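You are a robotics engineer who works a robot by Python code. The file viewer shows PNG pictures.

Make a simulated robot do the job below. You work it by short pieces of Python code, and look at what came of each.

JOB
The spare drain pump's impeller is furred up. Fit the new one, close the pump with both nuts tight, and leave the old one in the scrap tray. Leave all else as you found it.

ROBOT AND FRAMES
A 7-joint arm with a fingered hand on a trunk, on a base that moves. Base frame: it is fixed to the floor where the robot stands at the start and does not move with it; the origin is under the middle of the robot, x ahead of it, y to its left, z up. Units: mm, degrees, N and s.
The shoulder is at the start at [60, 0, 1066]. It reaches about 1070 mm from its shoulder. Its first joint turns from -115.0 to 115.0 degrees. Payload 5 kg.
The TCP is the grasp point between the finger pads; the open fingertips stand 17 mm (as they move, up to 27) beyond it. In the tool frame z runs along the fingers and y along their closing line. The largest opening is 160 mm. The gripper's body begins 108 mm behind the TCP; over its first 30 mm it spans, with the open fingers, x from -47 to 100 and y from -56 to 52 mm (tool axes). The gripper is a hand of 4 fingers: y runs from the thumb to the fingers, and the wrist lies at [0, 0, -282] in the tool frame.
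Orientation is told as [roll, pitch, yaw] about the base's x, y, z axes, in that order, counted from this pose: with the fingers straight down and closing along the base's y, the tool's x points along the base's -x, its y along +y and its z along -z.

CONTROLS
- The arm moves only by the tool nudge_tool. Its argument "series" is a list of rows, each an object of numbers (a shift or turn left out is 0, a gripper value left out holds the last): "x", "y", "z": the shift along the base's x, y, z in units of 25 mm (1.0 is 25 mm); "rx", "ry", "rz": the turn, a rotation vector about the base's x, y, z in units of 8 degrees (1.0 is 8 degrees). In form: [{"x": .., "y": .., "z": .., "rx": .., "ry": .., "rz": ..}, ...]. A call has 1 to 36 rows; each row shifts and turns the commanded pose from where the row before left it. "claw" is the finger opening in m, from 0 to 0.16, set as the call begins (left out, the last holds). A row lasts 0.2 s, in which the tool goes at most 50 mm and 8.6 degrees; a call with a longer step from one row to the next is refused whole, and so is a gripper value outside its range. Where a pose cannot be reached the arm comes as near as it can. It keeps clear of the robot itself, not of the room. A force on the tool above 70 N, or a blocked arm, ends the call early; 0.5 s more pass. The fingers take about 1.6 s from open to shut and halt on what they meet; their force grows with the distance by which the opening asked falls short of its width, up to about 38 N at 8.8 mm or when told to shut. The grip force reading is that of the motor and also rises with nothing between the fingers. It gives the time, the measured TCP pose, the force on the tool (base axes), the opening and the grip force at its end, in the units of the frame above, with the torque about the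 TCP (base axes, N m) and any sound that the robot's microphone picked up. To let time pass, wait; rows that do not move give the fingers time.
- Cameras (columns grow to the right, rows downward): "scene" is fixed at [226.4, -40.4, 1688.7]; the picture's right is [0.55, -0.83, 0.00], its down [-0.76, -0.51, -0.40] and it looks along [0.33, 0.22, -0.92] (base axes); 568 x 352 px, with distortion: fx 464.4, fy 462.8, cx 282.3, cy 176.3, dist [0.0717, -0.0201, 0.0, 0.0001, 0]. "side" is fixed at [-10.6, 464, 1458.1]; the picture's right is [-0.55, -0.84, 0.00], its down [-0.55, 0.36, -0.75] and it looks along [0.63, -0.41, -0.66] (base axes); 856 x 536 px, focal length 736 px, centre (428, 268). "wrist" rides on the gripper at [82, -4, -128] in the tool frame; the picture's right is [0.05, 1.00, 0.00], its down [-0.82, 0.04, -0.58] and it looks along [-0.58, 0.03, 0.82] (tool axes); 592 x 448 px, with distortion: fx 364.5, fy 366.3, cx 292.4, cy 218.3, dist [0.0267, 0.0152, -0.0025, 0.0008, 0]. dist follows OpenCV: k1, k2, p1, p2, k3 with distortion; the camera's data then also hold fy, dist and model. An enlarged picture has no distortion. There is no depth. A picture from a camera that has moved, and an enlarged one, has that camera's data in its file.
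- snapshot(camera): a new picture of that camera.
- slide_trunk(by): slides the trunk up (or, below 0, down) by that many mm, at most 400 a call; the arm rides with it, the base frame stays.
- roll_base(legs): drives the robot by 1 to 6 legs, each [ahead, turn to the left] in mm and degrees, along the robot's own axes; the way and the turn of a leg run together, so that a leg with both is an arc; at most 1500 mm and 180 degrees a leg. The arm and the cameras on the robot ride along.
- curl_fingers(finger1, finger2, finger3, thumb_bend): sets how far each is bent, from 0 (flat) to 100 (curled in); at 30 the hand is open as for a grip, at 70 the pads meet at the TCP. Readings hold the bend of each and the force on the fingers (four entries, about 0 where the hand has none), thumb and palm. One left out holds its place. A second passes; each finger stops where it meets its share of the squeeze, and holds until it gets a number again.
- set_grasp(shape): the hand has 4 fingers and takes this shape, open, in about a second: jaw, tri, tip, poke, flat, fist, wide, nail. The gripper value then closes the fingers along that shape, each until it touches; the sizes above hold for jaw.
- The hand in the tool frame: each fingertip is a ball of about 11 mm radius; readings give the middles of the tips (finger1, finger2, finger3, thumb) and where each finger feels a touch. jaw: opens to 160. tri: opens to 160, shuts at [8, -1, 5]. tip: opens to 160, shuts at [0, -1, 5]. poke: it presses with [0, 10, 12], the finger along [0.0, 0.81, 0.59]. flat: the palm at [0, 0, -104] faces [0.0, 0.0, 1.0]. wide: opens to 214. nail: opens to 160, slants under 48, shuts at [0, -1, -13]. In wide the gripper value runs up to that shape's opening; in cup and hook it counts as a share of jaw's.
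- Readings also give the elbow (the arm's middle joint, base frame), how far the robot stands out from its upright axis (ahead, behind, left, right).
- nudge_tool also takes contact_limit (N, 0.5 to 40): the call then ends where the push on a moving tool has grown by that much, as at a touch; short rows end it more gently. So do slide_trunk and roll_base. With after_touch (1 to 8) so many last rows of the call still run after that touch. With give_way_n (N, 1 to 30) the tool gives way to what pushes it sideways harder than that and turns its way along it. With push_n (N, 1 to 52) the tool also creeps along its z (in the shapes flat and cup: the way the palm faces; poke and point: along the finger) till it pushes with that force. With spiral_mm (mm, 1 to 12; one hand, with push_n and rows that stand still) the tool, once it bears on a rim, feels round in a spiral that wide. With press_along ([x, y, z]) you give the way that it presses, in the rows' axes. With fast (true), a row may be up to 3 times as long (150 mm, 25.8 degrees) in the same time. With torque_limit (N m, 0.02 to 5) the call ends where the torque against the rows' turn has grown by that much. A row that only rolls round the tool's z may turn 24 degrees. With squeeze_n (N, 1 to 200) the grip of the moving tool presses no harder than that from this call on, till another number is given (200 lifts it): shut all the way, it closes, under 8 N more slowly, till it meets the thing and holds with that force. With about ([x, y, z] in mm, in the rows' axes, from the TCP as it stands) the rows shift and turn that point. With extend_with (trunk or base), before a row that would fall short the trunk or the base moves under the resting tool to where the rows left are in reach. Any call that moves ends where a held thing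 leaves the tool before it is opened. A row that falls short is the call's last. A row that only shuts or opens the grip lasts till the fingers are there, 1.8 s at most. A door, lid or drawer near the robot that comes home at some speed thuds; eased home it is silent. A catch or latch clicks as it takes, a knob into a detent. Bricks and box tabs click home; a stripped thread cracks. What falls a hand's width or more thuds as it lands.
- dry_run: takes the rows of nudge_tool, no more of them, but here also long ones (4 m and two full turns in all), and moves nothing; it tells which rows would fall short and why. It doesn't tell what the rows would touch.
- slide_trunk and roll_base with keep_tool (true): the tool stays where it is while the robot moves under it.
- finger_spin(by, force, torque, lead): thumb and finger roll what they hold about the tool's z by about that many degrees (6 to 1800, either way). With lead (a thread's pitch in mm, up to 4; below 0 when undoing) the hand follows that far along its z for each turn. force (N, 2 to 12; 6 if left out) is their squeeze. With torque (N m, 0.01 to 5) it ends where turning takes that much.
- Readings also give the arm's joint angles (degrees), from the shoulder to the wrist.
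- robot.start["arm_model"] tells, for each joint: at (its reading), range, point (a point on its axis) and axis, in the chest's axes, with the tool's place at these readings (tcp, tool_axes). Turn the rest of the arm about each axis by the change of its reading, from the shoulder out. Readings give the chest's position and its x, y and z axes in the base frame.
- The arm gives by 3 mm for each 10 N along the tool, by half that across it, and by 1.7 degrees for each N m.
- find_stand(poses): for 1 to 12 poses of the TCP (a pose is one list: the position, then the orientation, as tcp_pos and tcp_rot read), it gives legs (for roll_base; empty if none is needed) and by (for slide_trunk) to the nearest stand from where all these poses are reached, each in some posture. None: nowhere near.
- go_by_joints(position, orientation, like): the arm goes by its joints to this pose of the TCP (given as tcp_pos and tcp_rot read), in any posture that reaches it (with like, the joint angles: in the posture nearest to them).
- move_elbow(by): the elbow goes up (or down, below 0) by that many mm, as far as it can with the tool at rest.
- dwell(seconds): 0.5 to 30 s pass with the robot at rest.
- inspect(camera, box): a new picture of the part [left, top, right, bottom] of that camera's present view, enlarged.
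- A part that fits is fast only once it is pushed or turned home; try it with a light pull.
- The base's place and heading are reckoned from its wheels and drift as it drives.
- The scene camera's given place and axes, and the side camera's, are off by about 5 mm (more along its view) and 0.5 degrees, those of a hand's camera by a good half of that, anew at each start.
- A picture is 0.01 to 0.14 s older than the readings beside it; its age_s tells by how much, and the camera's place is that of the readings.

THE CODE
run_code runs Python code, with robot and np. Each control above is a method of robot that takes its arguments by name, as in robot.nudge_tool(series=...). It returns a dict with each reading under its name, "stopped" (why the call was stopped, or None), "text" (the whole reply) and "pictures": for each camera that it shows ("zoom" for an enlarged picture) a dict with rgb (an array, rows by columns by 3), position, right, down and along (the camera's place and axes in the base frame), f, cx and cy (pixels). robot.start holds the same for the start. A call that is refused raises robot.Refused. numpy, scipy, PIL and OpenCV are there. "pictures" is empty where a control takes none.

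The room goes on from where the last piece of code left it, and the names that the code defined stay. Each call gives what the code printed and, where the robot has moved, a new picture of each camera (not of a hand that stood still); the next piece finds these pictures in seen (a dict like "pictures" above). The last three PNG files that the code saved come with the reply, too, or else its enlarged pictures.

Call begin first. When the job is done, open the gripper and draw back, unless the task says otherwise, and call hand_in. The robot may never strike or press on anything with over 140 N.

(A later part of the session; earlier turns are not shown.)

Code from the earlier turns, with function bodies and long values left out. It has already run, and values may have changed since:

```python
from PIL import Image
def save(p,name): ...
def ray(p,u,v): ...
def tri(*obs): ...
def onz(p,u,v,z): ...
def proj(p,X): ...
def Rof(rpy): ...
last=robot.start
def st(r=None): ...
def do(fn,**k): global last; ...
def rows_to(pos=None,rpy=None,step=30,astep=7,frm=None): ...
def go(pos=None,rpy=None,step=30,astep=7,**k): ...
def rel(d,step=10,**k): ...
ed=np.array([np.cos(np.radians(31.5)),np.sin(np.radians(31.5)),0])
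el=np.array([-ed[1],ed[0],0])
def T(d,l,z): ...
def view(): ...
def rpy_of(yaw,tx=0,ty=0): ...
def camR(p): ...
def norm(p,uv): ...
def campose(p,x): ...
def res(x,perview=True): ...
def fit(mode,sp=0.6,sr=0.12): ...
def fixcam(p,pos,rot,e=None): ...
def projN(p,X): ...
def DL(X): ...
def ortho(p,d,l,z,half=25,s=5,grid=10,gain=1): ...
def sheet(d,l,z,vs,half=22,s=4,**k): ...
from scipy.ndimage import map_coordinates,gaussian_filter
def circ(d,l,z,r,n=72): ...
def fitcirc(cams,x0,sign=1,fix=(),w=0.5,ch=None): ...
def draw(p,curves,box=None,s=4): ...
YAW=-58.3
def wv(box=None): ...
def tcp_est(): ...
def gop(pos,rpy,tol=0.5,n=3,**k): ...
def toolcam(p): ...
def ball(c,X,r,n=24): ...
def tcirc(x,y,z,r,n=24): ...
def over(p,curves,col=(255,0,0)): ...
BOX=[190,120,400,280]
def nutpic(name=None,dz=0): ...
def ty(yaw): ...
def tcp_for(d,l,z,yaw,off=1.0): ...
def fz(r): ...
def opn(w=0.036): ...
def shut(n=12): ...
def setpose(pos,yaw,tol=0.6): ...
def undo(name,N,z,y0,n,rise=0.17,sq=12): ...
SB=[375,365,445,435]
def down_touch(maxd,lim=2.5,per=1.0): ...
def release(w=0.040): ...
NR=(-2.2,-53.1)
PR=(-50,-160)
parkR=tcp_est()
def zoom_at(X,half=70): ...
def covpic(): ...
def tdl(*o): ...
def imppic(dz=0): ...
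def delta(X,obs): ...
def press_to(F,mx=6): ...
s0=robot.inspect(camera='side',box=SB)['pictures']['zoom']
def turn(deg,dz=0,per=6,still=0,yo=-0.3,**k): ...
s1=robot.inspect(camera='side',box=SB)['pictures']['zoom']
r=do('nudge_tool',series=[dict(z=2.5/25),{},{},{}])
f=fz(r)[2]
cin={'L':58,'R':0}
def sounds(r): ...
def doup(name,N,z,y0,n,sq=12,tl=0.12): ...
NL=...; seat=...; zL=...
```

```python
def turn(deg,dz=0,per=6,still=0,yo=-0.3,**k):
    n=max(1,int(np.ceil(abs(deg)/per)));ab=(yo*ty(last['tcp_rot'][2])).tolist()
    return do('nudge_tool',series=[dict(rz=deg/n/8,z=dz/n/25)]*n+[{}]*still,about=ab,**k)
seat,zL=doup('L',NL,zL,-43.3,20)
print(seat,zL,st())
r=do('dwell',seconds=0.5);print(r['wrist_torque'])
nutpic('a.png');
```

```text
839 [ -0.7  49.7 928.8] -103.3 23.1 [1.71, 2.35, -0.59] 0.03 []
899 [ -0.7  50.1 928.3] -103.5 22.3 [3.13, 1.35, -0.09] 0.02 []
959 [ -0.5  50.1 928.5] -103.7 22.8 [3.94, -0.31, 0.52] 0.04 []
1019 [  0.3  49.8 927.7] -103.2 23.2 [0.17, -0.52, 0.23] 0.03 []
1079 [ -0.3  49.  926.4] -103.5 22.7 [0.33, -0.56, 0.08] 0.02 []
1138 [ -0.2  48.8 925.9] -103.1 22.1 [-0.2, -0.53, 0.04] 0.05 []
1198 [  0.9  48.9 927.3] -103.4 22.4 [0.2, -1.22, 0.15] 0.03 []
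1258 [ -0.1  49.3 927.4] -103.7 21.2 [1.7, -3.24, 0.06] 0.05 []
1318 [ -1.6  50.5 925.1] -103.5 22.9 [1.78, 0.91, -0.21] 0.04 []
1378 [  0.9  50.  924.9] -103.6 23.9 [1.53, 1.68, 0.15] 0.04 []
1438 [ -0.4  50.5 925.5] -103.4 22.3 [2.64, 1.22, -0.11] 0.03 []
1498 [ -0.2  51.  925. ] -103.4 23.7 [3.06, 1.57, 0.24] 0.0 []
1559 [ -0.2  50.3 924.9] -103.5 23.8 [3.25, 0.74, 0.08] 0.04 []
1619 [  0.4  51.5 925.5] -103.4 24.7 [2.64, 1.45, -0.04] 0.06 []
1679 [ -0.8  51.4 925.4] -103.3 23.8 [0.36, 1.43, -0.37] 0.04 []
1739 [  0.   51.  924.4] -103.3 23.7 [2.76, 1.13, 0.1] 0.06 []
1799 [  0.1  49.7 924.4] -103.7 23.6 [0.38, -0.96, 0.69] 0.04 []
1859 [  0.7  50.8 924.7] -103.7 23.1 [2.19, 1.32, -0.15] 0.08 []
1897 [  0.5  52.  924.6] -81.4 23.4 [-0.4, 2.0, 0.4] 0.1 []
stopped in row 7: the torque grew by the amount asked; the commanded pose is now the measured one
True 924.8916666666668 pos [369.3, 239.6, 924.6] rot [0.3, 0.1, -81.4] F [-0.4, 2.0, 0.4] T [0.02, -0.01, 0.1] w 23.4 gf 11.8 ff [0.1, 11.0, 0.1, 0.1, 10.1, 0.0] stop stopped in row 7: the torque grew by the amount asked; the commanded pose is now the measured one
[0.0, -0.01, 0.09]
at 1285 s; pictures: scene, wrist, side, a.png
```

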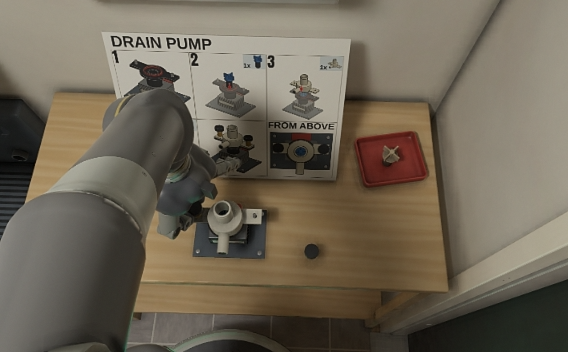

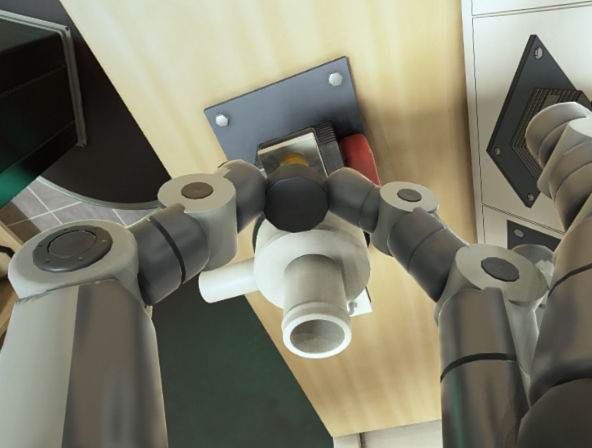

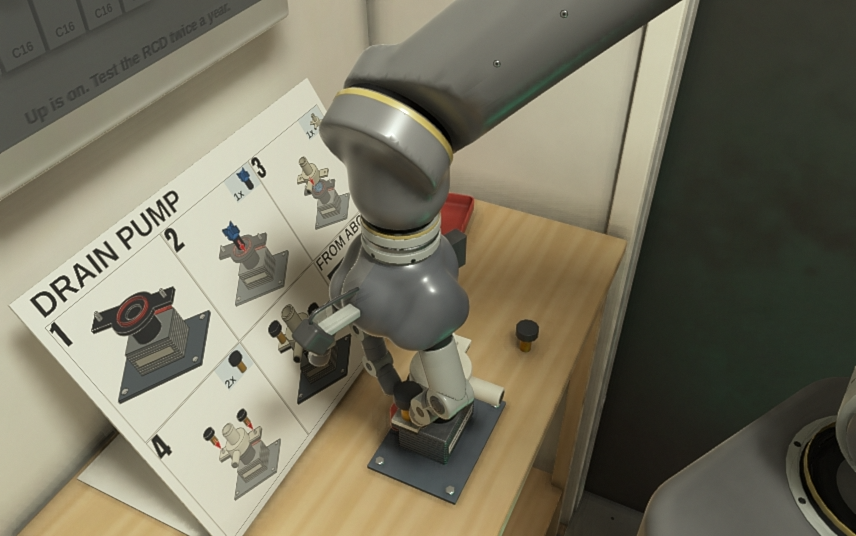

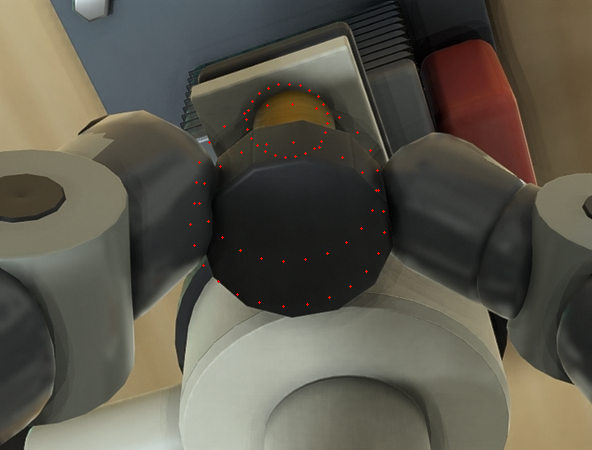

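```python
opn(0.040)
turn(YAW-last['tcp_rot'][2],per=8)
rel([0,0,70],step=12)
save(robot.inspect(camera='side',box=SB)['pictures']['zoom'],'b.png')
go(tcp_for(*PR,995,YAW),[0,0,YAW],step=25)
pk=parkR.copy()
gop(pk+[0,0,35],[0,0,YAW],step=20)
gop(pk+[0,0,0.3],[0,0,YAW],step=6,contact_limit=3)
nutpic('a.png');
```

```text
pos [370.3, 238.4, 993.9] rot [0.3, 0.1, -58.4] F [-0.1, -0.1, 0.2] T [0.01, -0.01, 0.03] w 40.2 gf 0.1 ff [0.1, 0.0, 0.0, 0.0, 0.0, 0.1] stop None
pos [435.2, 33.4, 995.7] rot [-0.1, 0.0, -58.3] F [-0.5, 0.1, 0.6] T [-0.05, -0.04, -0.04] w 40.2 gf 0.0 ff [0.0, 0.0, 0.0, 0.0, 0.0, 0.0] stop None
pos [438.4, 34.6, 870.7] rot [-0.2, -0.1, -58.3] F [-0.7, -0.2, 0.4] T [0.01, 0.01, -0.01] w 40.2 gf 0.0 ff [0.0, 0.0, 0.0, 0.1, 0.0, 0.1] stop None
  -> [ -48.2 -159.9  868.6] [0.1, -0.1, -58.4] [-0.4, 0.0, -0.2] None
pos [437.5, 35.0, 834.5] rot [-0.1, 0.3, -57.8] F [-0.4, -0.2, 0.6] T [0.0, 0.0, -0.02] w 40.2 gf 0.1 ff [0.1, 0.1, 0.1, 0.0, 0.1, 0.1] stop None
  -> [ -49.  -159.9  834.4] [0.0, -0.2, -58.2] [-0.3, 0.5, 0.6] None
at 1298 s; pictures: scene, wrist, side, b.png, a.png
```

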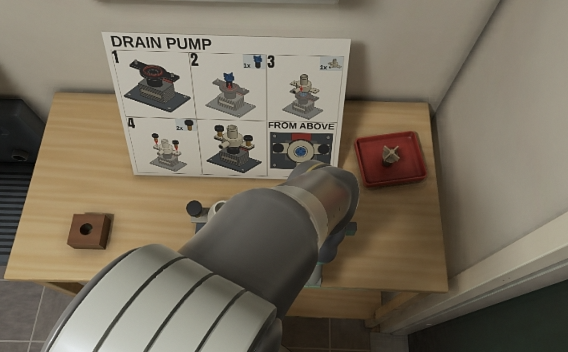

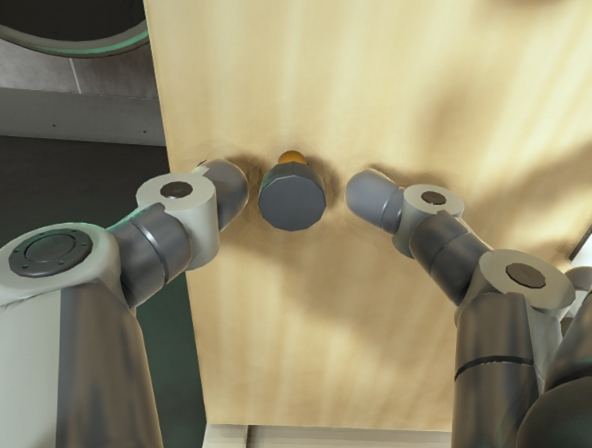

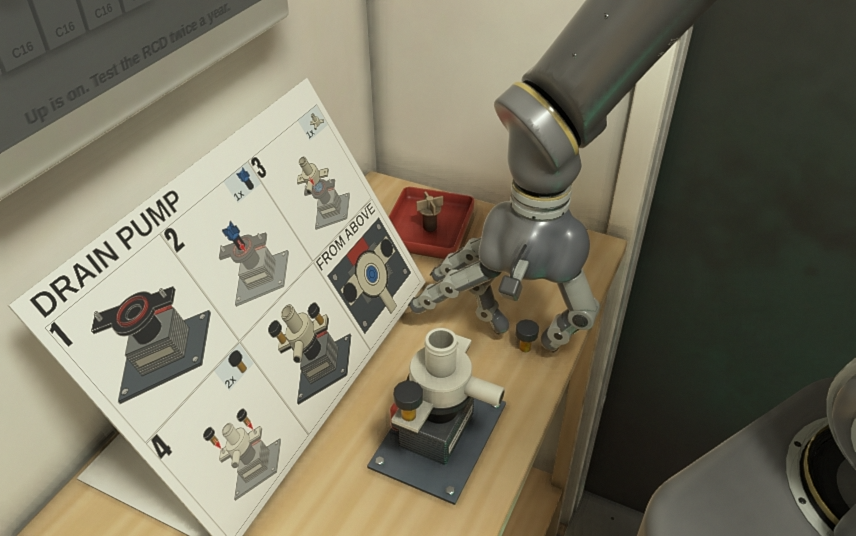

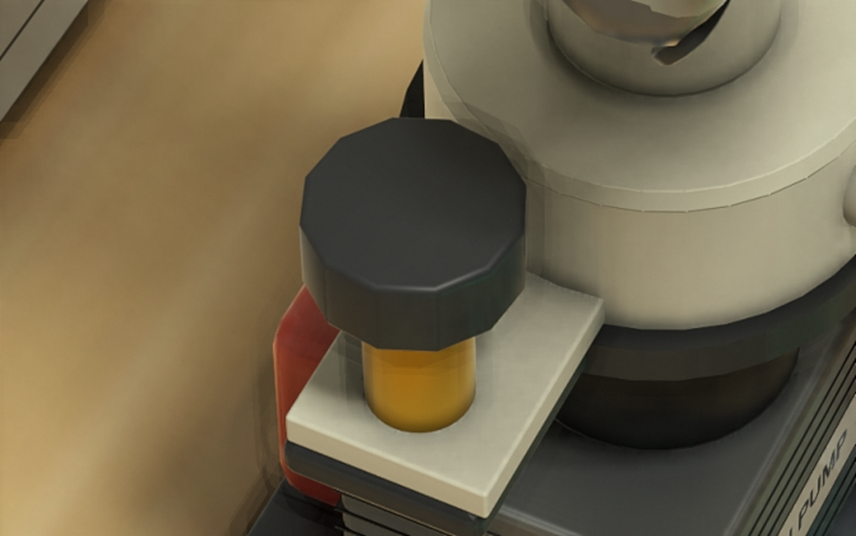

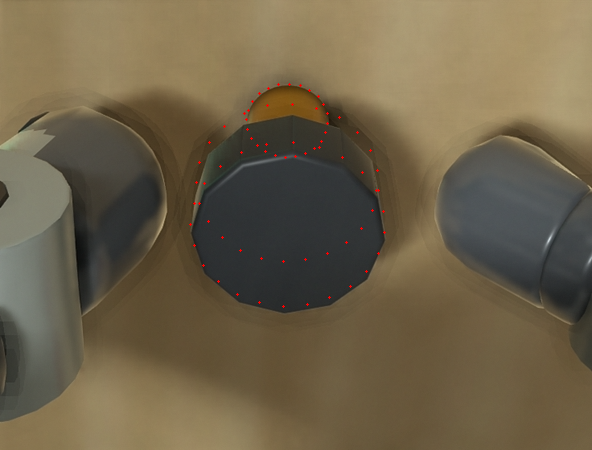

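```python
rel(-0.9*ty(YAW),step=2)
turn(-15,per=5,still=1,contact_limit=3)
a=nutpic()
r=do('nudge_tool',series=[{}]*2,claw=0.0,squeeze_n=4);print(st(),r.get('touch'))
r=do('nudge_tool',series=[{}]*4,claw=0.0,squeeze_n=14);print(st(),r.get('touch'),fz(r))
b=nutpic()
rel([0,0,20],step=5)
go(T(-49,-160,995),[0,0,-73.3],step=15)
YS=-14
go(tcp_for(*NR,995,YS,0.3),[0,0,YS],step=15,astep=5)
gop(tcp_for(*NR,942,YS,0.3),[0,0,YS],step=8,contact_limit=3)
c=nutpic()
Image.fromarray(np.hstack([a,b,c])).save('a.png')
SR=[420,300,490,370]
cs_=robot.inspect(camera='side',box=SR)['pictures']['zoom'];save(cs_,'b.png')
cw_=wv([245,110,345,186]);save(cw_,'c.png')
```

```text
pos [437.8, 33.0, 834.0] rot [0.0, -0.2, -58.2] F [-0.5, 0.2, 0.8] T [0.02, 0.01, 0.03] w 40.2 gf 0.0 ff [0.1, 0.0, 0.0, 0.0, 0.0, 0.1] stop None
pos [437.8, 32.8, 833.8] rot [-0.1, -0.2, -73.2] F [0.3, 0.7, -0.1] T [0.01, 0.02, 0.01] w 24.4 gf 3.5 ff [0.0, 3.3, 0.0, 0.0, 3.4, 0.0] stop None [None, [-0.2, 13.0, 5.7], None, [-1.4, -14.8, 4.7]]
pos [437.9, 32.8, 833.8] rot [-0.1, -0.2, -73.2] F [-0.4, -0.2, -0.9] T [-0.03, -0.03, -0.01] w 23.9 gf 13.9 ff [0.0, 12.1, 0.1, 0.0, 12.0, 0.0] stop None [None, [-1.0, 12.7, 5.3], None, [-0.1, -14.2, 4.0]] [-0.22, 0.06, -0.14]
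pos [438.4, 30.9, 854.7] rot [-0.1, -0.2, -73.2] F [-0.5, 0.0, 0.3] T [0.01, 0.0, -0.02] w 23.9 gf 13.7 ff [0.0, 12.1, 0.0, 0.0, 12.0, 0.0] stop None
pos [437.0, 33.4, 994.4] rot [0.0, 0.3, -73.2] F [0.2, 0.0, -1.0] T [-0.02, 0.03, 0.0] w 23.9 gf 14.0 ff [0.0, 12.1, 0.0, 0.0, 12.2, 0.0] stop None
pos [421.4, 151.1, 994.7] rot [0.1, 0.1, -14.2] F [0.4, 0.7, -0.5] T [0.0, 0.02, 0.02] w 23.9 gf 14.5 ff [0.1, 12.0, 0.1, 0.1, 12.0, 0.0] stop None
pos [421.1, 147.7, 943.2] rot [0.1, 0.2, -14.3] F [-0.1, 1.0, 0.1] T [-0.01, 0.02, -0.02] w 23.9 gf 13.4 ff [0.0, 12.1, 0.0, 0.0, 12.0, 0.0] stop None
  -> [ -1.9 -53.7 942.2] [0.1, 0.0, -14.2] [0.1, 0.5, 0.0] None
at 1313 s; pictures: scene, wrist, side, a.png, b.png, c.png
```

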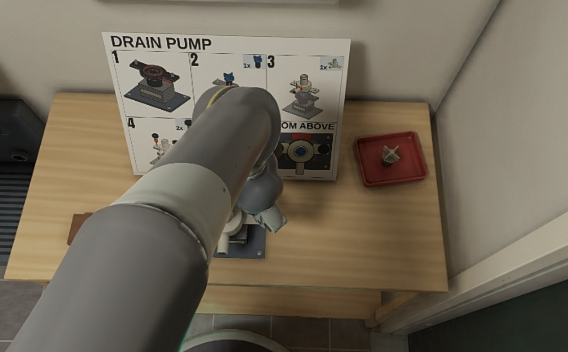

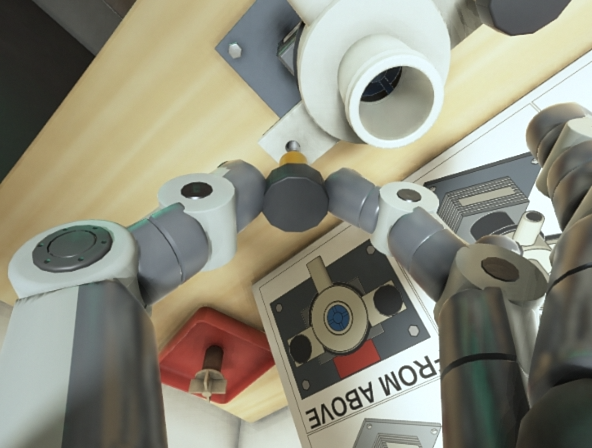

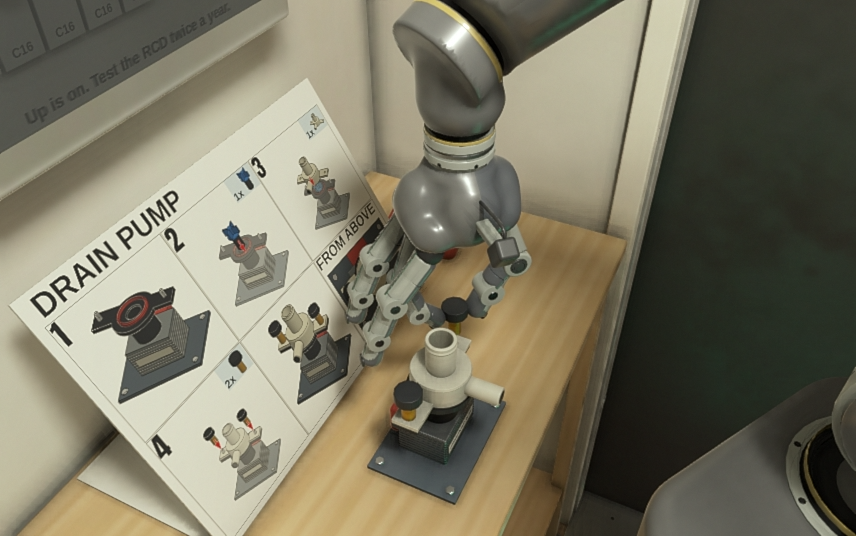

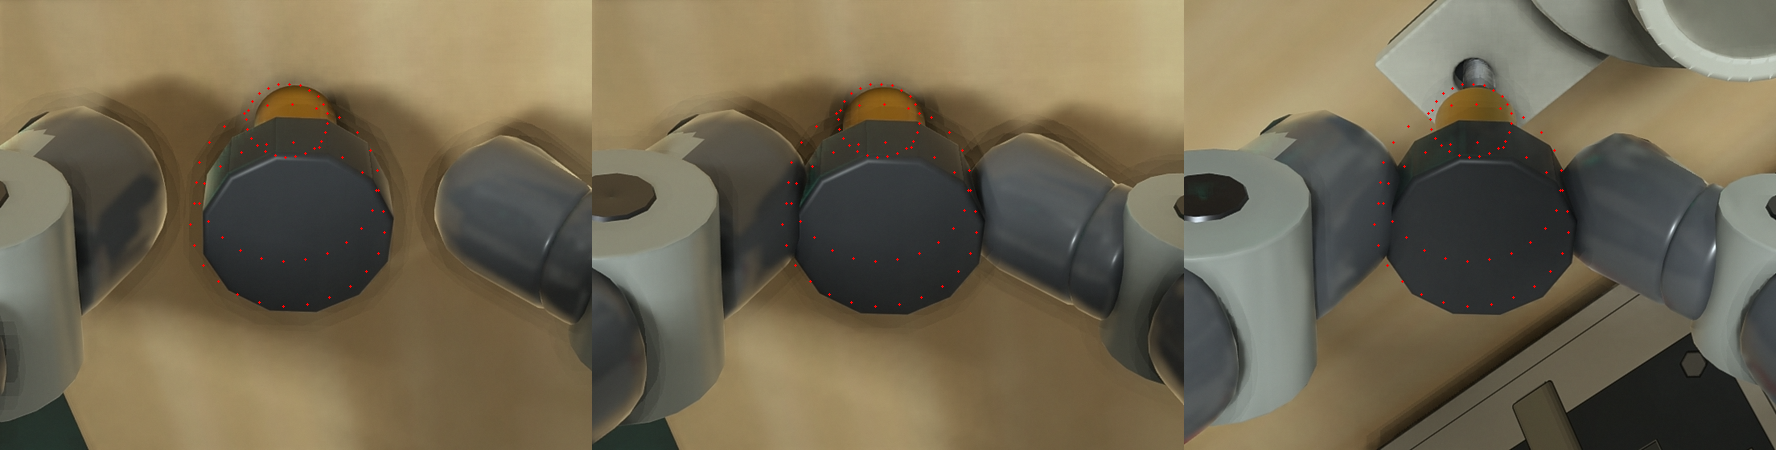

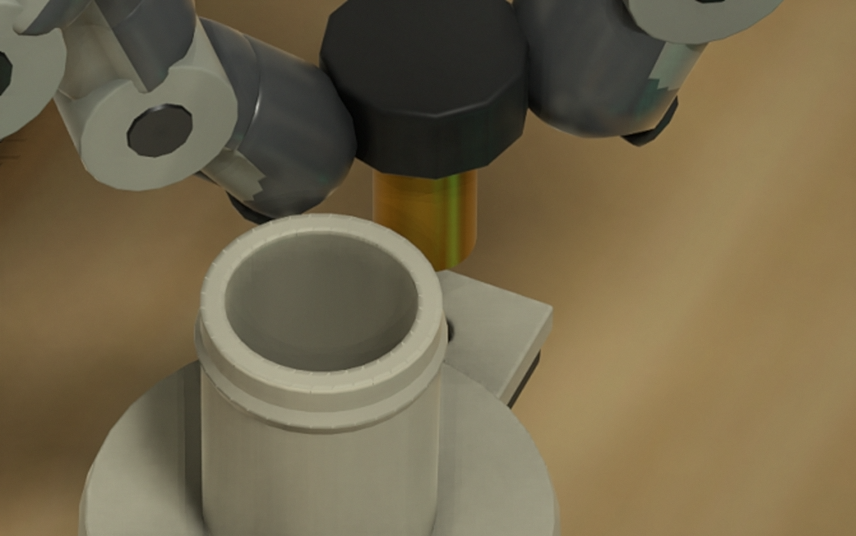

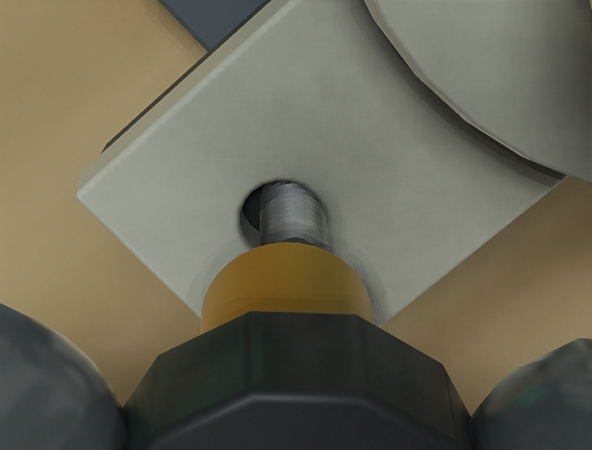

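```python
zz=robot.inspect(camera='side',box=[390,330,490,430])['pictures']['zoom']
o,d_=ray(zz,502.5,47);u=projN(cs_,o+d_*750);print(u)
dl,res_=delta(T(*NR,900),[(cs_,np.array([425,233])-u),(cw_,(-8.5,56))]);print(dl,res_)
rel(-dl[0]*ed-dl[1]*el+np.array([0,0,-7]),step=2,contact_limit=2.5)
do('dwell',seconds=0.5);print(DL(tcp_est()))
save(robot.inspect(camera='side',box=SR)['pictures']['zoom'],'b.png')
save(robot.inspect(camera='wrist',box=[245,110,345,186])['pictures']['zoom'],'c.png')
```

```text
[419.47 296.68]
[-0.91 -0.13 12.44] [3.07 1.82 1.46 1.67]
pos [423.4, 149.9, 935.5] rot [0.0, 0.1, -14.2] F [1.0, 0.4, -0.1] T [0.04, 0.0, 0.02] w 23.9 gf 13.9 ff [0.0, 12.0, 0.1, 0.1, 12.1, 0.0] stop None
[ -0.5 -53.4 935.6]
at 1315 s; pictures: scene, wrist, side, b.png, c.png
```

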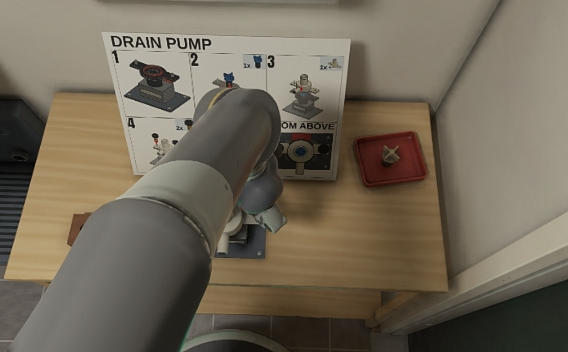

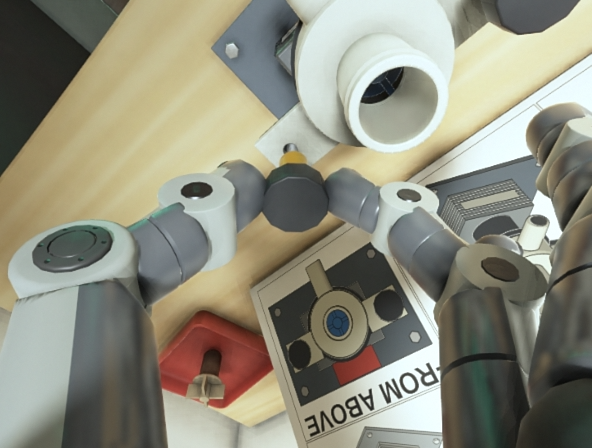

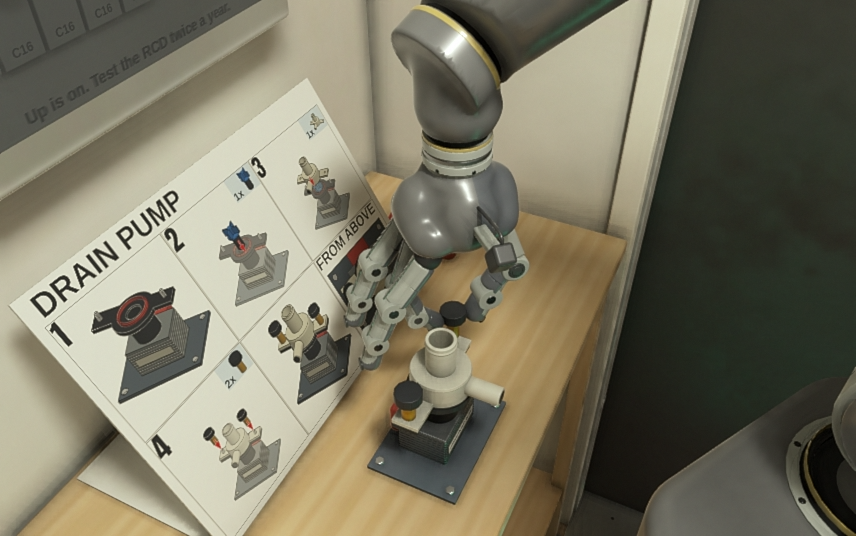

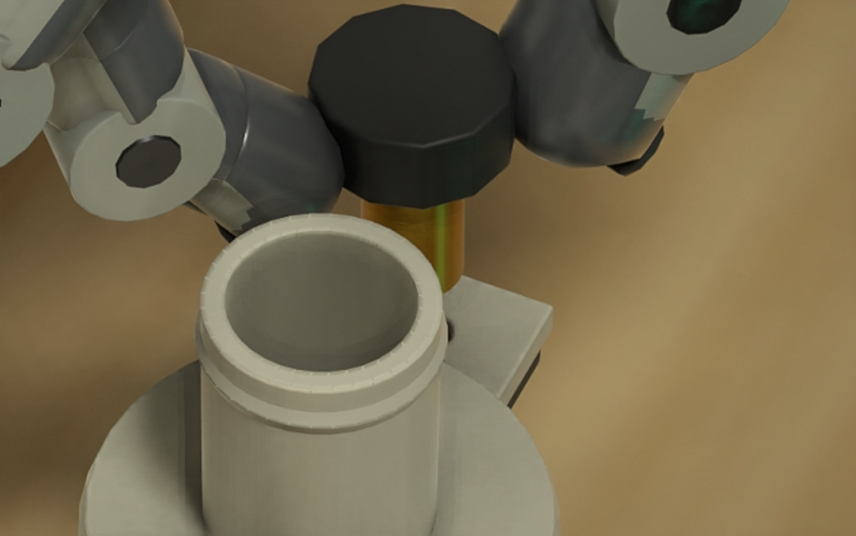

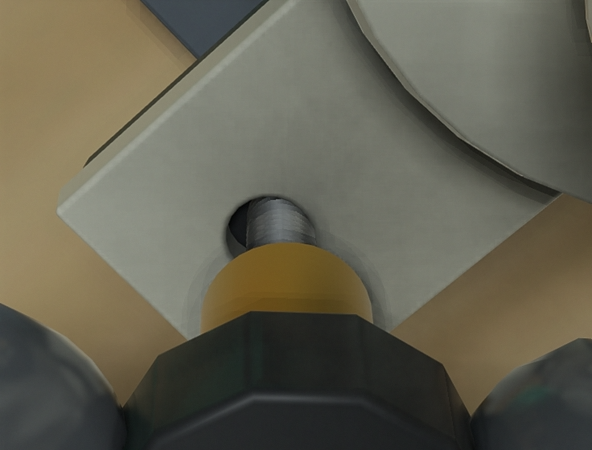

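```python
rel(-0.85*ed+0.3*el+np.array([0,0,-2.5]),step=1,contact_limit=2.5)
do('dwell',seconds=0.5);print(DL(tcp_est()))
save(robot.inspect(camera='side',box=SR)['pictures']['zoom'],'b.png')
save(robot.inspect(camera='wrist',box=[245,110,345,186])['pictures']['zoom'],'c.png')
```

```text
pos [422.6, 148.0, 932.5] rot [0.1, 0.0, -14.2] F [0.1, 0.7, -1.4] T [-0.01, 0.01, 0.01] w 23.9 gf 14.0 ff [0.0, 12.0, 0.0, 0.0, 12.0, 0.0] stop None
[ -2.4 -54.2 932.5]
at 1316 s; pictures: scene, wrist, side, b.png, c.png
```

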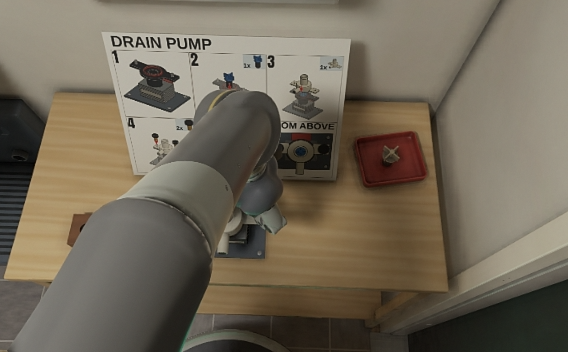

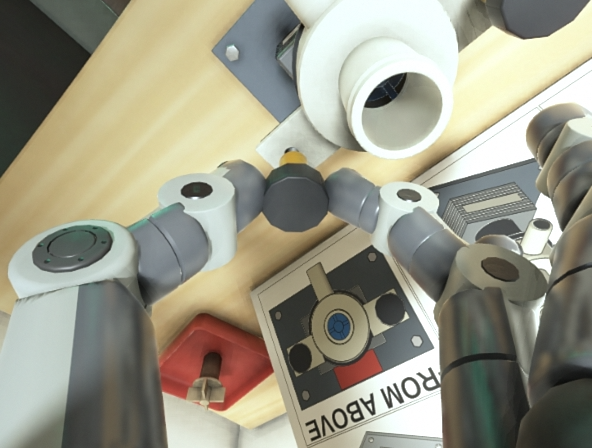

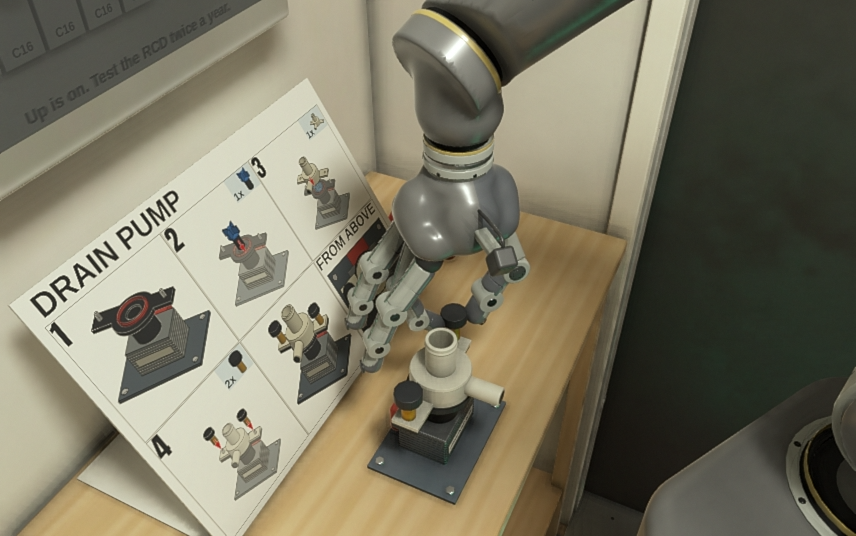

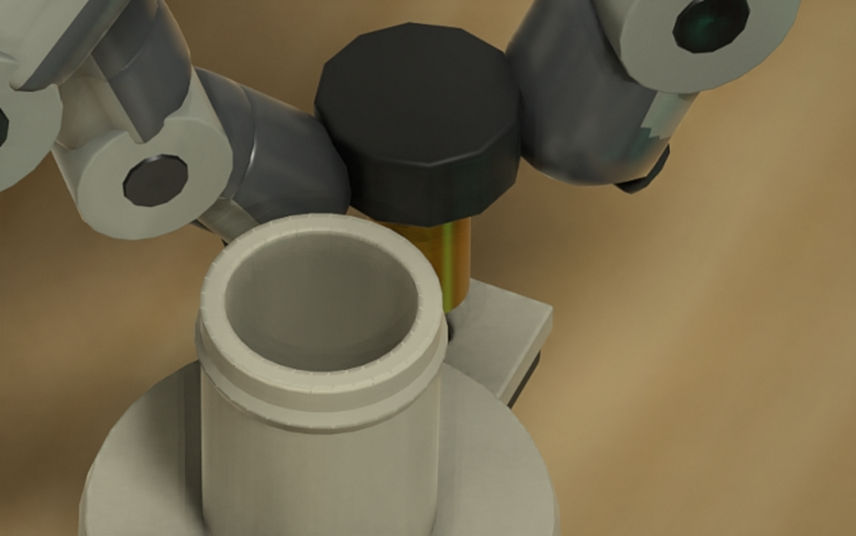

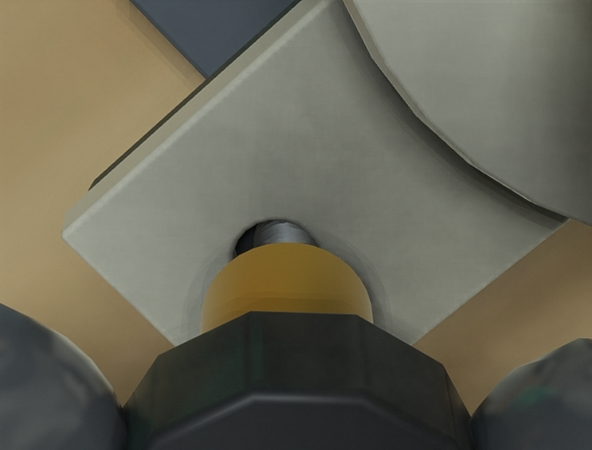

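```python
down_touch(8,lim=2.5,per=0.5)
print('press',press_to(3.5),DL(tcp_est()))
a=nutpic()
for i in range(4):
    r=turn(-14.8,dz=-0.05,per=5,still=2,torque_limit=0.25);print(DL(r['tcp_pos']),r['tcp_rot'],fz(r),r['wrist_torque'],r['stopped'],sounds(r))
    if r['stopped']: break
print('unload',press_to(0))
r=do('nudge_tool',series=[dict(z=2.5/25),{},{},{}]);f=fz(r)[2];print('pull',fz(r),DL(r['tcp_pos']))
r=do('nudge_tool',series=[dict(z=-2.5/25),{},{},{}]);print(fz(r))
b=nutpic();Image.fromarray(np.hstack([a,b])).save('a.png')
```

```text
touch [ -3.1 -52.3 928.6] [0.1, 0.0, -14.2] [-0.18, 0.16, -0.85] 23.9
press 2.8 [ -3.1 -52.3 928.3]
[ -2.8 -51.9 927.5] [0.1, 0.0, -28.5] [0.41, 0.68, 2.94] [0.0, 0.01, 0.03] None []
[ -2.2 -52.8 928.6] [0.4, -0.1, -43.6] [-0.4, 1.81, 2.76] [-0.01, -0.01, 0.06] None []
[ -2.  -52.8 928.5] [0.5, 0.0, -58.5] [1.79, 2.03, 2.73] [0.03, -0.06, 0.03] None []
[ -1.6 -52.8 928.7] [0.4, 0.1, -73.0] [2.76, 1.74, -0.18] [0.03, -0.04, 0.05] None []
unload 0.0
pull [3.2, 1.47, -3.99] [ -0.2 -51.4 929.3]
[2.43, 1.64, 2.4]
at 1329 s; pictures: scene, wrist, side, a.png
```

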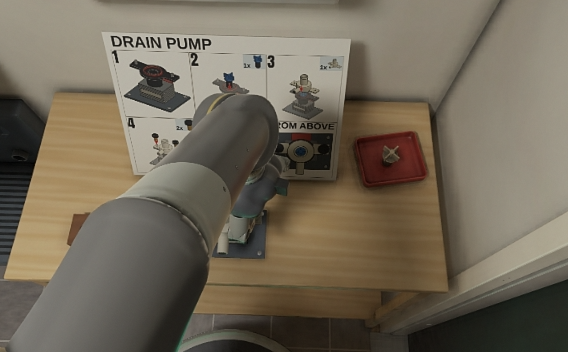

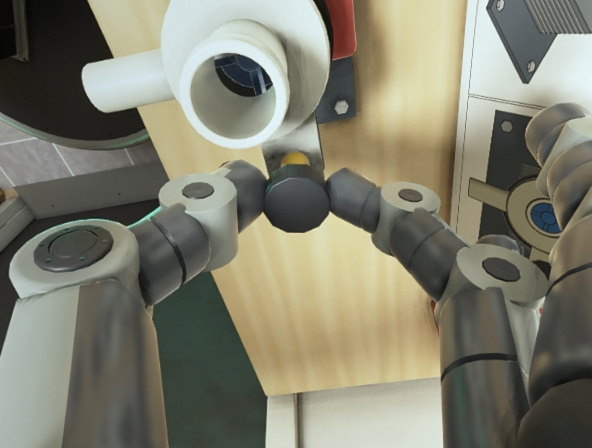

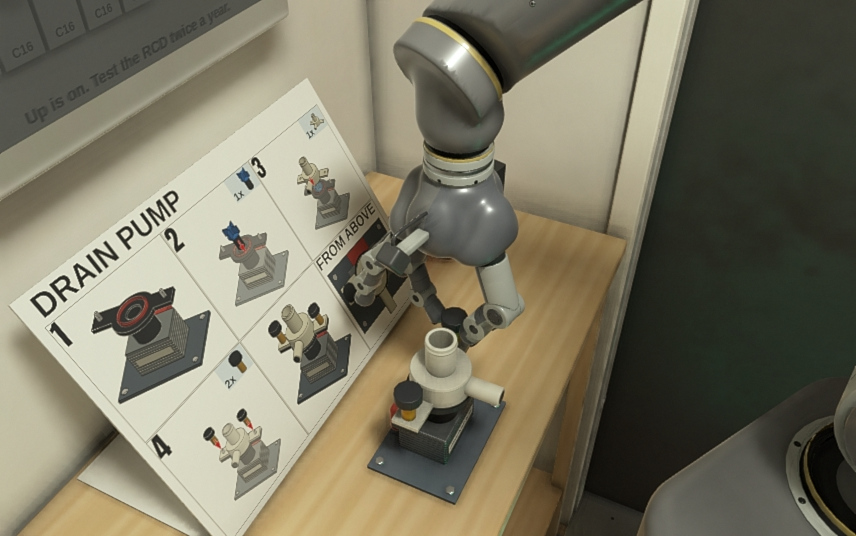

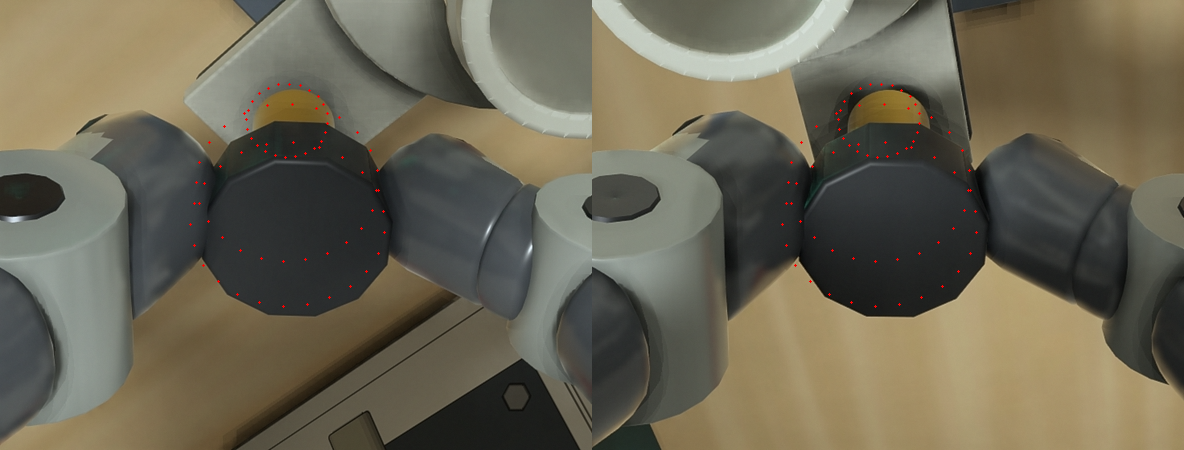

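```python
cin['R']=59;NR=(-1.6,-53.0)
seat,zR=doup('R',NR,930.0,-13.3,17)
print(seat,zR);nutpic('a.png');
```

```text
119 [ -1.6 -53.7 927.9] -73.7 23.1 [2.6, -1.62, 0.21] 0.05 []
179 [ -1.1 -54.4 928.8] -73.5 23.9 [-0.76, -0.54, -0.27] 0.01 []
239 [ -0.8 -54.2 930.4] -73.4 21.7 [-2.23, -2.6, 0.51] 0.06 []
298 [ -0.1 -54.5 929.1] -73.4 23.3 [1.64, -2.84, 0.41] 0.04 []
359 [ -1.1 -54.4 928.2] -73.8 23.0 [2.06, 1.83, -0.05] 0.03 []
419 [ -1.5 -53.  929.4] -73.4 22.4 [2.12, 1.33, -0.11] 0.03 []
479 [ -0.9 -53.7 927.8] -73.7 25.6 [0.05, -3.02, -0.26] 0.05 []
539 [ -2.5 -53.8 927.4] -73.4 24.2 [0.38, -0.26, 0.01] 0.04 []
599 [ -0.1 -53.8 928.2] -73.5 23.1 [0.55, -0.79, 0.09] 0.06 []
659 [ -1.3 -52.8 929.2] -73.6 23.0 [2.1, 1.69, 0.04] 0.02 []
720 [  0.4 -52.9 927.6] -73.8 23.1 [2.77, 1.41, 0.78] 0.08 []
780 [ -0.7 -51.9 927.6] -73.6 23.3 [1.12, 3.31, -0.18] 0.02 []
840 [ -1.1 -53.1 928.1] -73.6 24.6 [1.09, 1.0, 0.16] 0.01 []
900 [ -0.4 -52.3 928.6] -73.7 24.2 [3.61, 0.55, 0.34] 0.04 []
960 [ -1.6 -53.4 928.7] -73.1 23.1 [0.81, -0.71, 0.16] 0.04 []
1020 [  0.2 -55.4 927.9] -73.6 24.1 [3.21, 0.74, 0.18] 0.0 []
1080 [ -0.1 -54.2 927.9] -73.5 23.2 [2.49, 1.24, 0.0] 0.01 []
False 927.163611111111
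at 1463 s; pictures: scene, wrist, side, a.png
```

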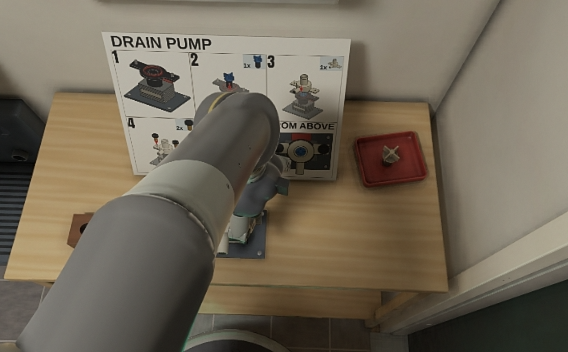

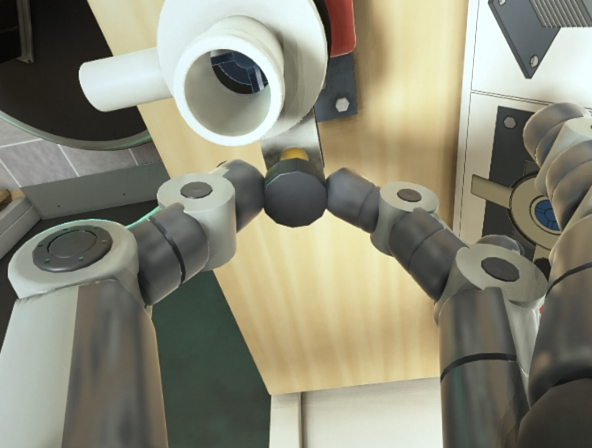

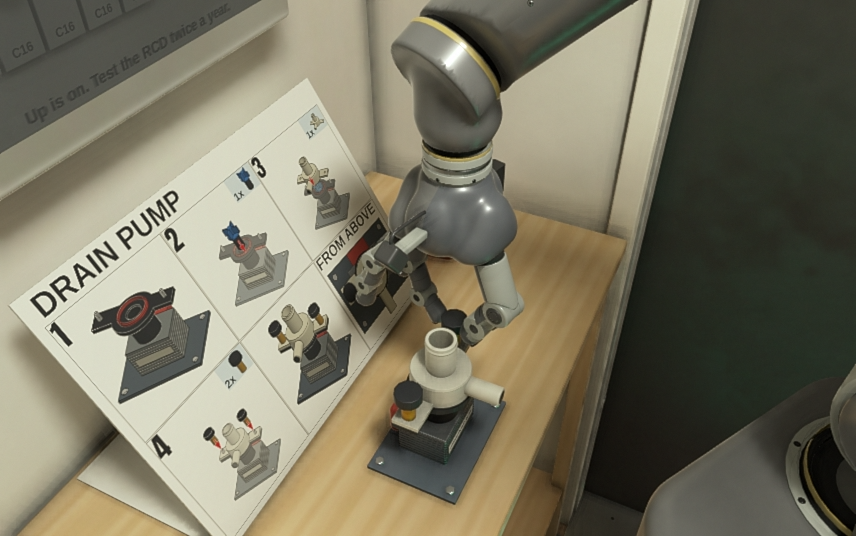

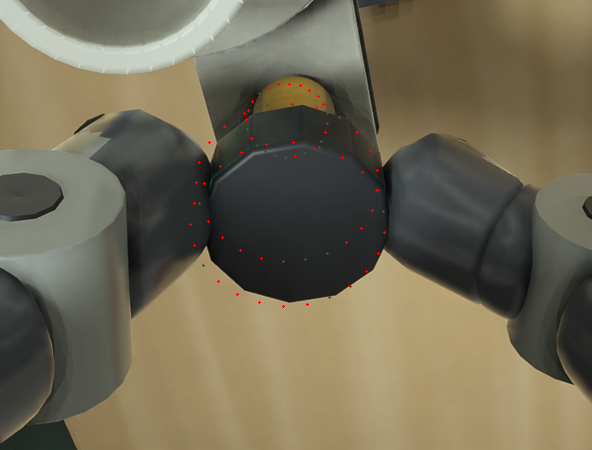

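```python
if seat is False:
    seat,zR=doup('R',NR,zR,-13.3,18)
print(seat,zR,st());nutpic('a.png');
```

```text
1140 [ -0.9 -52.9 926.3] -73.6 23.3 [3.03, -0.82, -0.29] 0.0 []
1200 [ -1.5 -54.1 926.6] -73.4 22.4 [1.9, 2.57, 0.09] 0.04 []
1260 [ -2.6 -52.5 925.9] -73.4 22.8 [2.58, 2.03, -0.12] 0.05 []
1320 [ -0.7 -53.5 926.7] -73.6 23.4 [2.93, 1.36, 0.08] 0.07 []
1380 [ -0.6 -52.9 927.1] -73.6 23.5 [4.26, -1.05, 0.36] 0.05 []
1440 [ -0.6 -54.3 926. ] -73.6 22.7 [-0.05, -0.66, -0.13] 0.01 []
1500 [ -0.7 -54.1 924.8] -73.7 22.2 [1.63, -2.77, -0.12] 0.02 []
1560 [ -0.5 -53.9 924.3] -73.7 21.8 [3.63, -0.4, -0.01] 0.03 []
1621 [ -0.4 -52.9 925.7] -73.8 21.7 [1.85, -2.46, 0.0] 0.04 []
1681 [ -0.7 -53.3 925.2] -73.5 23.0 [2.8, 0.92, -0.1] 0.04 []
1741 [ -0.2 -53.7 926.3] -73.6 22.6 [1.23, -3.48, -0.17] 0.03 []
1801 [ -1.2 -54.2 924.6] -73.6 22.5 [2.52, -1.65, 0.03] 0.01 []
1861 [ -0.5 -54.1 925.3] -73.4 23.4 [3.2, 0.77, 0.28] 0.08 []
1887 [ -1.2 -52.1 924.9] -39.6 21.8 [-0.4, 0.7, -0.6] 0.07 []
stopped in row 5: the torque grew by the amount asked; the commanded pose is now the measured one
True 924.9211111111108 pos [422.2, 149.9, 924.9] rot [-0.1, 0.2, -39.6] F [-0.4, 0.7, -0.6] T [-0.01, 0.0, 0.07] w 21.8 gf 11.8 ff [0.1, 12.4, 0.0, 0.0, 12.0, 0.0] stop stopped in row 5: the torque grew by the amount asked; the commanded pose is now the measured one
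at 1573 s; pictures: scene, wrist, side, a.png
```

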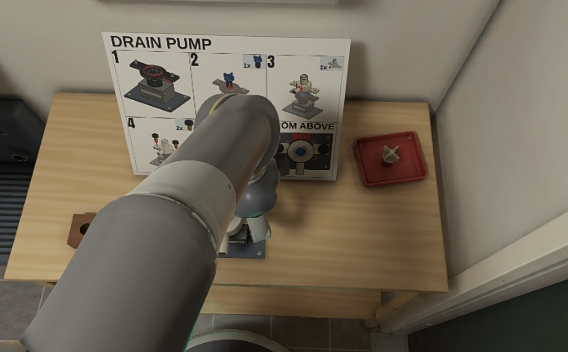

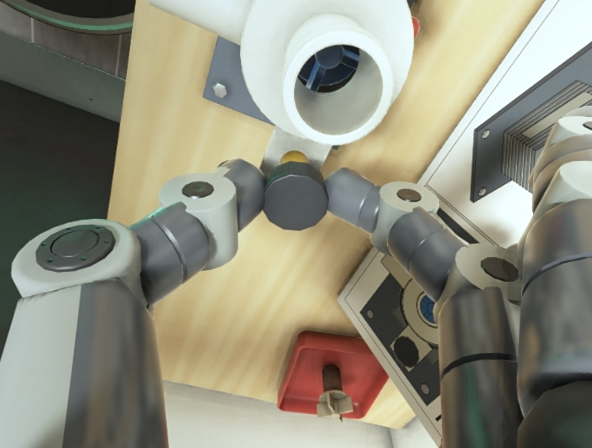

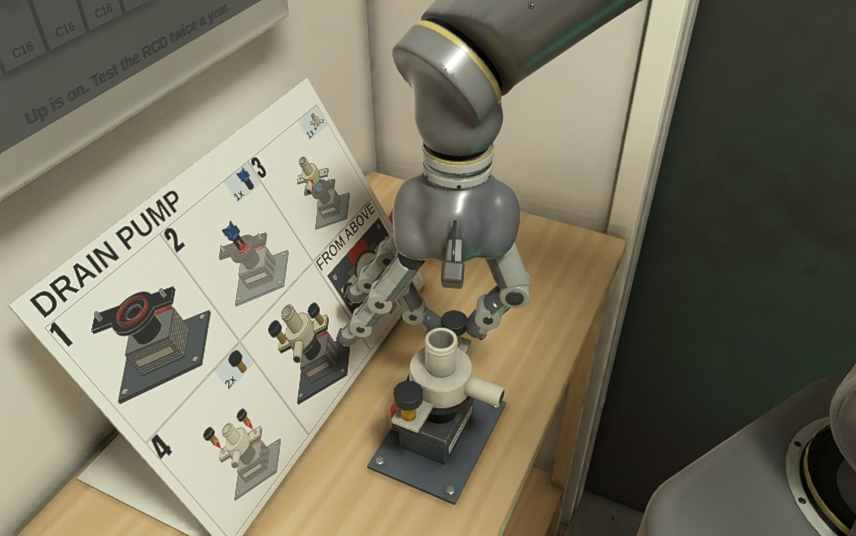

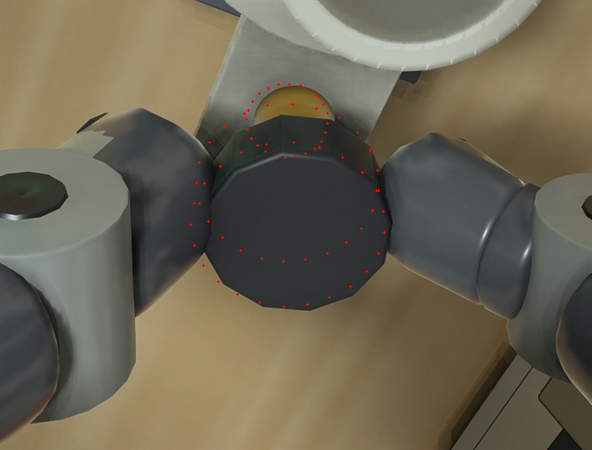

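```python
def nutang(N,zt=926.0):
    c=wv(BOX);g=gaussian_filter(np.sqrt(c['rgb'].astype(float).mean(2)),0.7)
    # 12-gon top outline, far side only (away from the camera), fitted in table axes
    yaw=last['tcp_rot'][2];ax=-Rof([0,0,yaw])[:,0];a0=np.arctan2(ax@el,ax@ed)
    a=a0+np.radians(np.linspace(-55,55,111))
    rr=np.linspace(11,17,61)
    X=T(*N,zt)+rr[None,:,None]*(np.cos(a)[:,None,None]*ed+np.sin(a)[:,None,None]*el)
    uv=projN(c,X);I=map_coordinates(g,[uv[...,1],uv[...,0]],order=1,mode='nearest')
    G=np.gradient(I,axis=1);w=np.clip(G-0.5*G.max(1,keepdims=True),0,None);re=(w*rr).sum(1)/np.maximum(w.sum(1),1e-9)
    A=np.c_[np.ones_like(a),np.cos(a),np.sin(a),np.cos(12*a),np.sin(12*a)]
    k=np.linalg.lstsq(A,re,rcond=None)[0]
    return round(float(np.degrees(np.arctan2(k[4],k[3]))/12%30),1),round(float(np.hypot(k[3],k[4])),2)
def torq(n=5): return round(float(np.mean([do('nudge_tool',series=[{}])['wrist_torque'][2] for i in range(n)])),3)
r=do('nudge_tool',series=[{}]*4,claw=0.0,squeeze_n=30);print(st(),torq(),nutang(NR))
for i in range(14):
    r=turn(-2,per=1,still=2);t=torq()
    print(r['tcp_rot'][2],t,nutang(NR),fz(r),r['grip_width'],sounds(r))
    if t>0.33: break
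nutpic('a.png');
```

```text
pos [421.7, 148.6, 924.1] rot [0.0, 0.2, -39.6] F [-0.8, -0.2, 0.1] T [0.03, -0.05, 0.08] w 21.9 gf 30.6 ff [0.1, 26.8, 0.0, 0.0, 26.9, 0.0] stop None 0.034 (1.8, 0.19)
-40.9 0.176 (29.6, 0.18) [-1.02, -0.47, -0.25] 22.1 []
-43.4 0.164 (0.8, 0.19) [-1.54, 2.51, 0.05] 22.1 []
-45.1 0.136 (26.5, 0.18) [-1.38, 1.55, 0.09] 22.1 []
-46.8 0.174 (24.7, 0.19) [-2.0, 2.18, 0.29] 22.1 []
-49.4 0.156 (21.6, 0.19) [-1.15, 1.51, 0.04] 22.1 []
-51.0 0.192 (20.6, 0.19) [-0.69, 0.44, 0.1] 22.2 []
-53.2 0.174 (17.3, 0.19) [-1.31, 2.42, 0.79] 22.3 []
-55.0 0.19 (18.2, 0.18) [-1.0, 2.48, -0.39] 22.3 []
-57.2 0.19 (14.1, 0.19) [-0.78, 3.27, 0.07] 22.3 []
-59.2 0.216 (16.4, 0.19) [0.62, 3.9, -0.42] 22.3 []
-60.9 0.208 (12.9, 0.18) [-0.38, 2.95, -0.18] 22.3 []
-63.1 0.212 (10.6, 0.19) [0.2, 3.28, 0.34] 22.3 []
-65.2 0.232 (10.4, 0.18) [1.0, 1.74, 0.09] 22.3 []
-66.8 0.232 (9.0, 0.18) [0.86, 3.4, -0.17] 22.3 []
at 1609 s; pictures: scene, wrist, side, a.png
```

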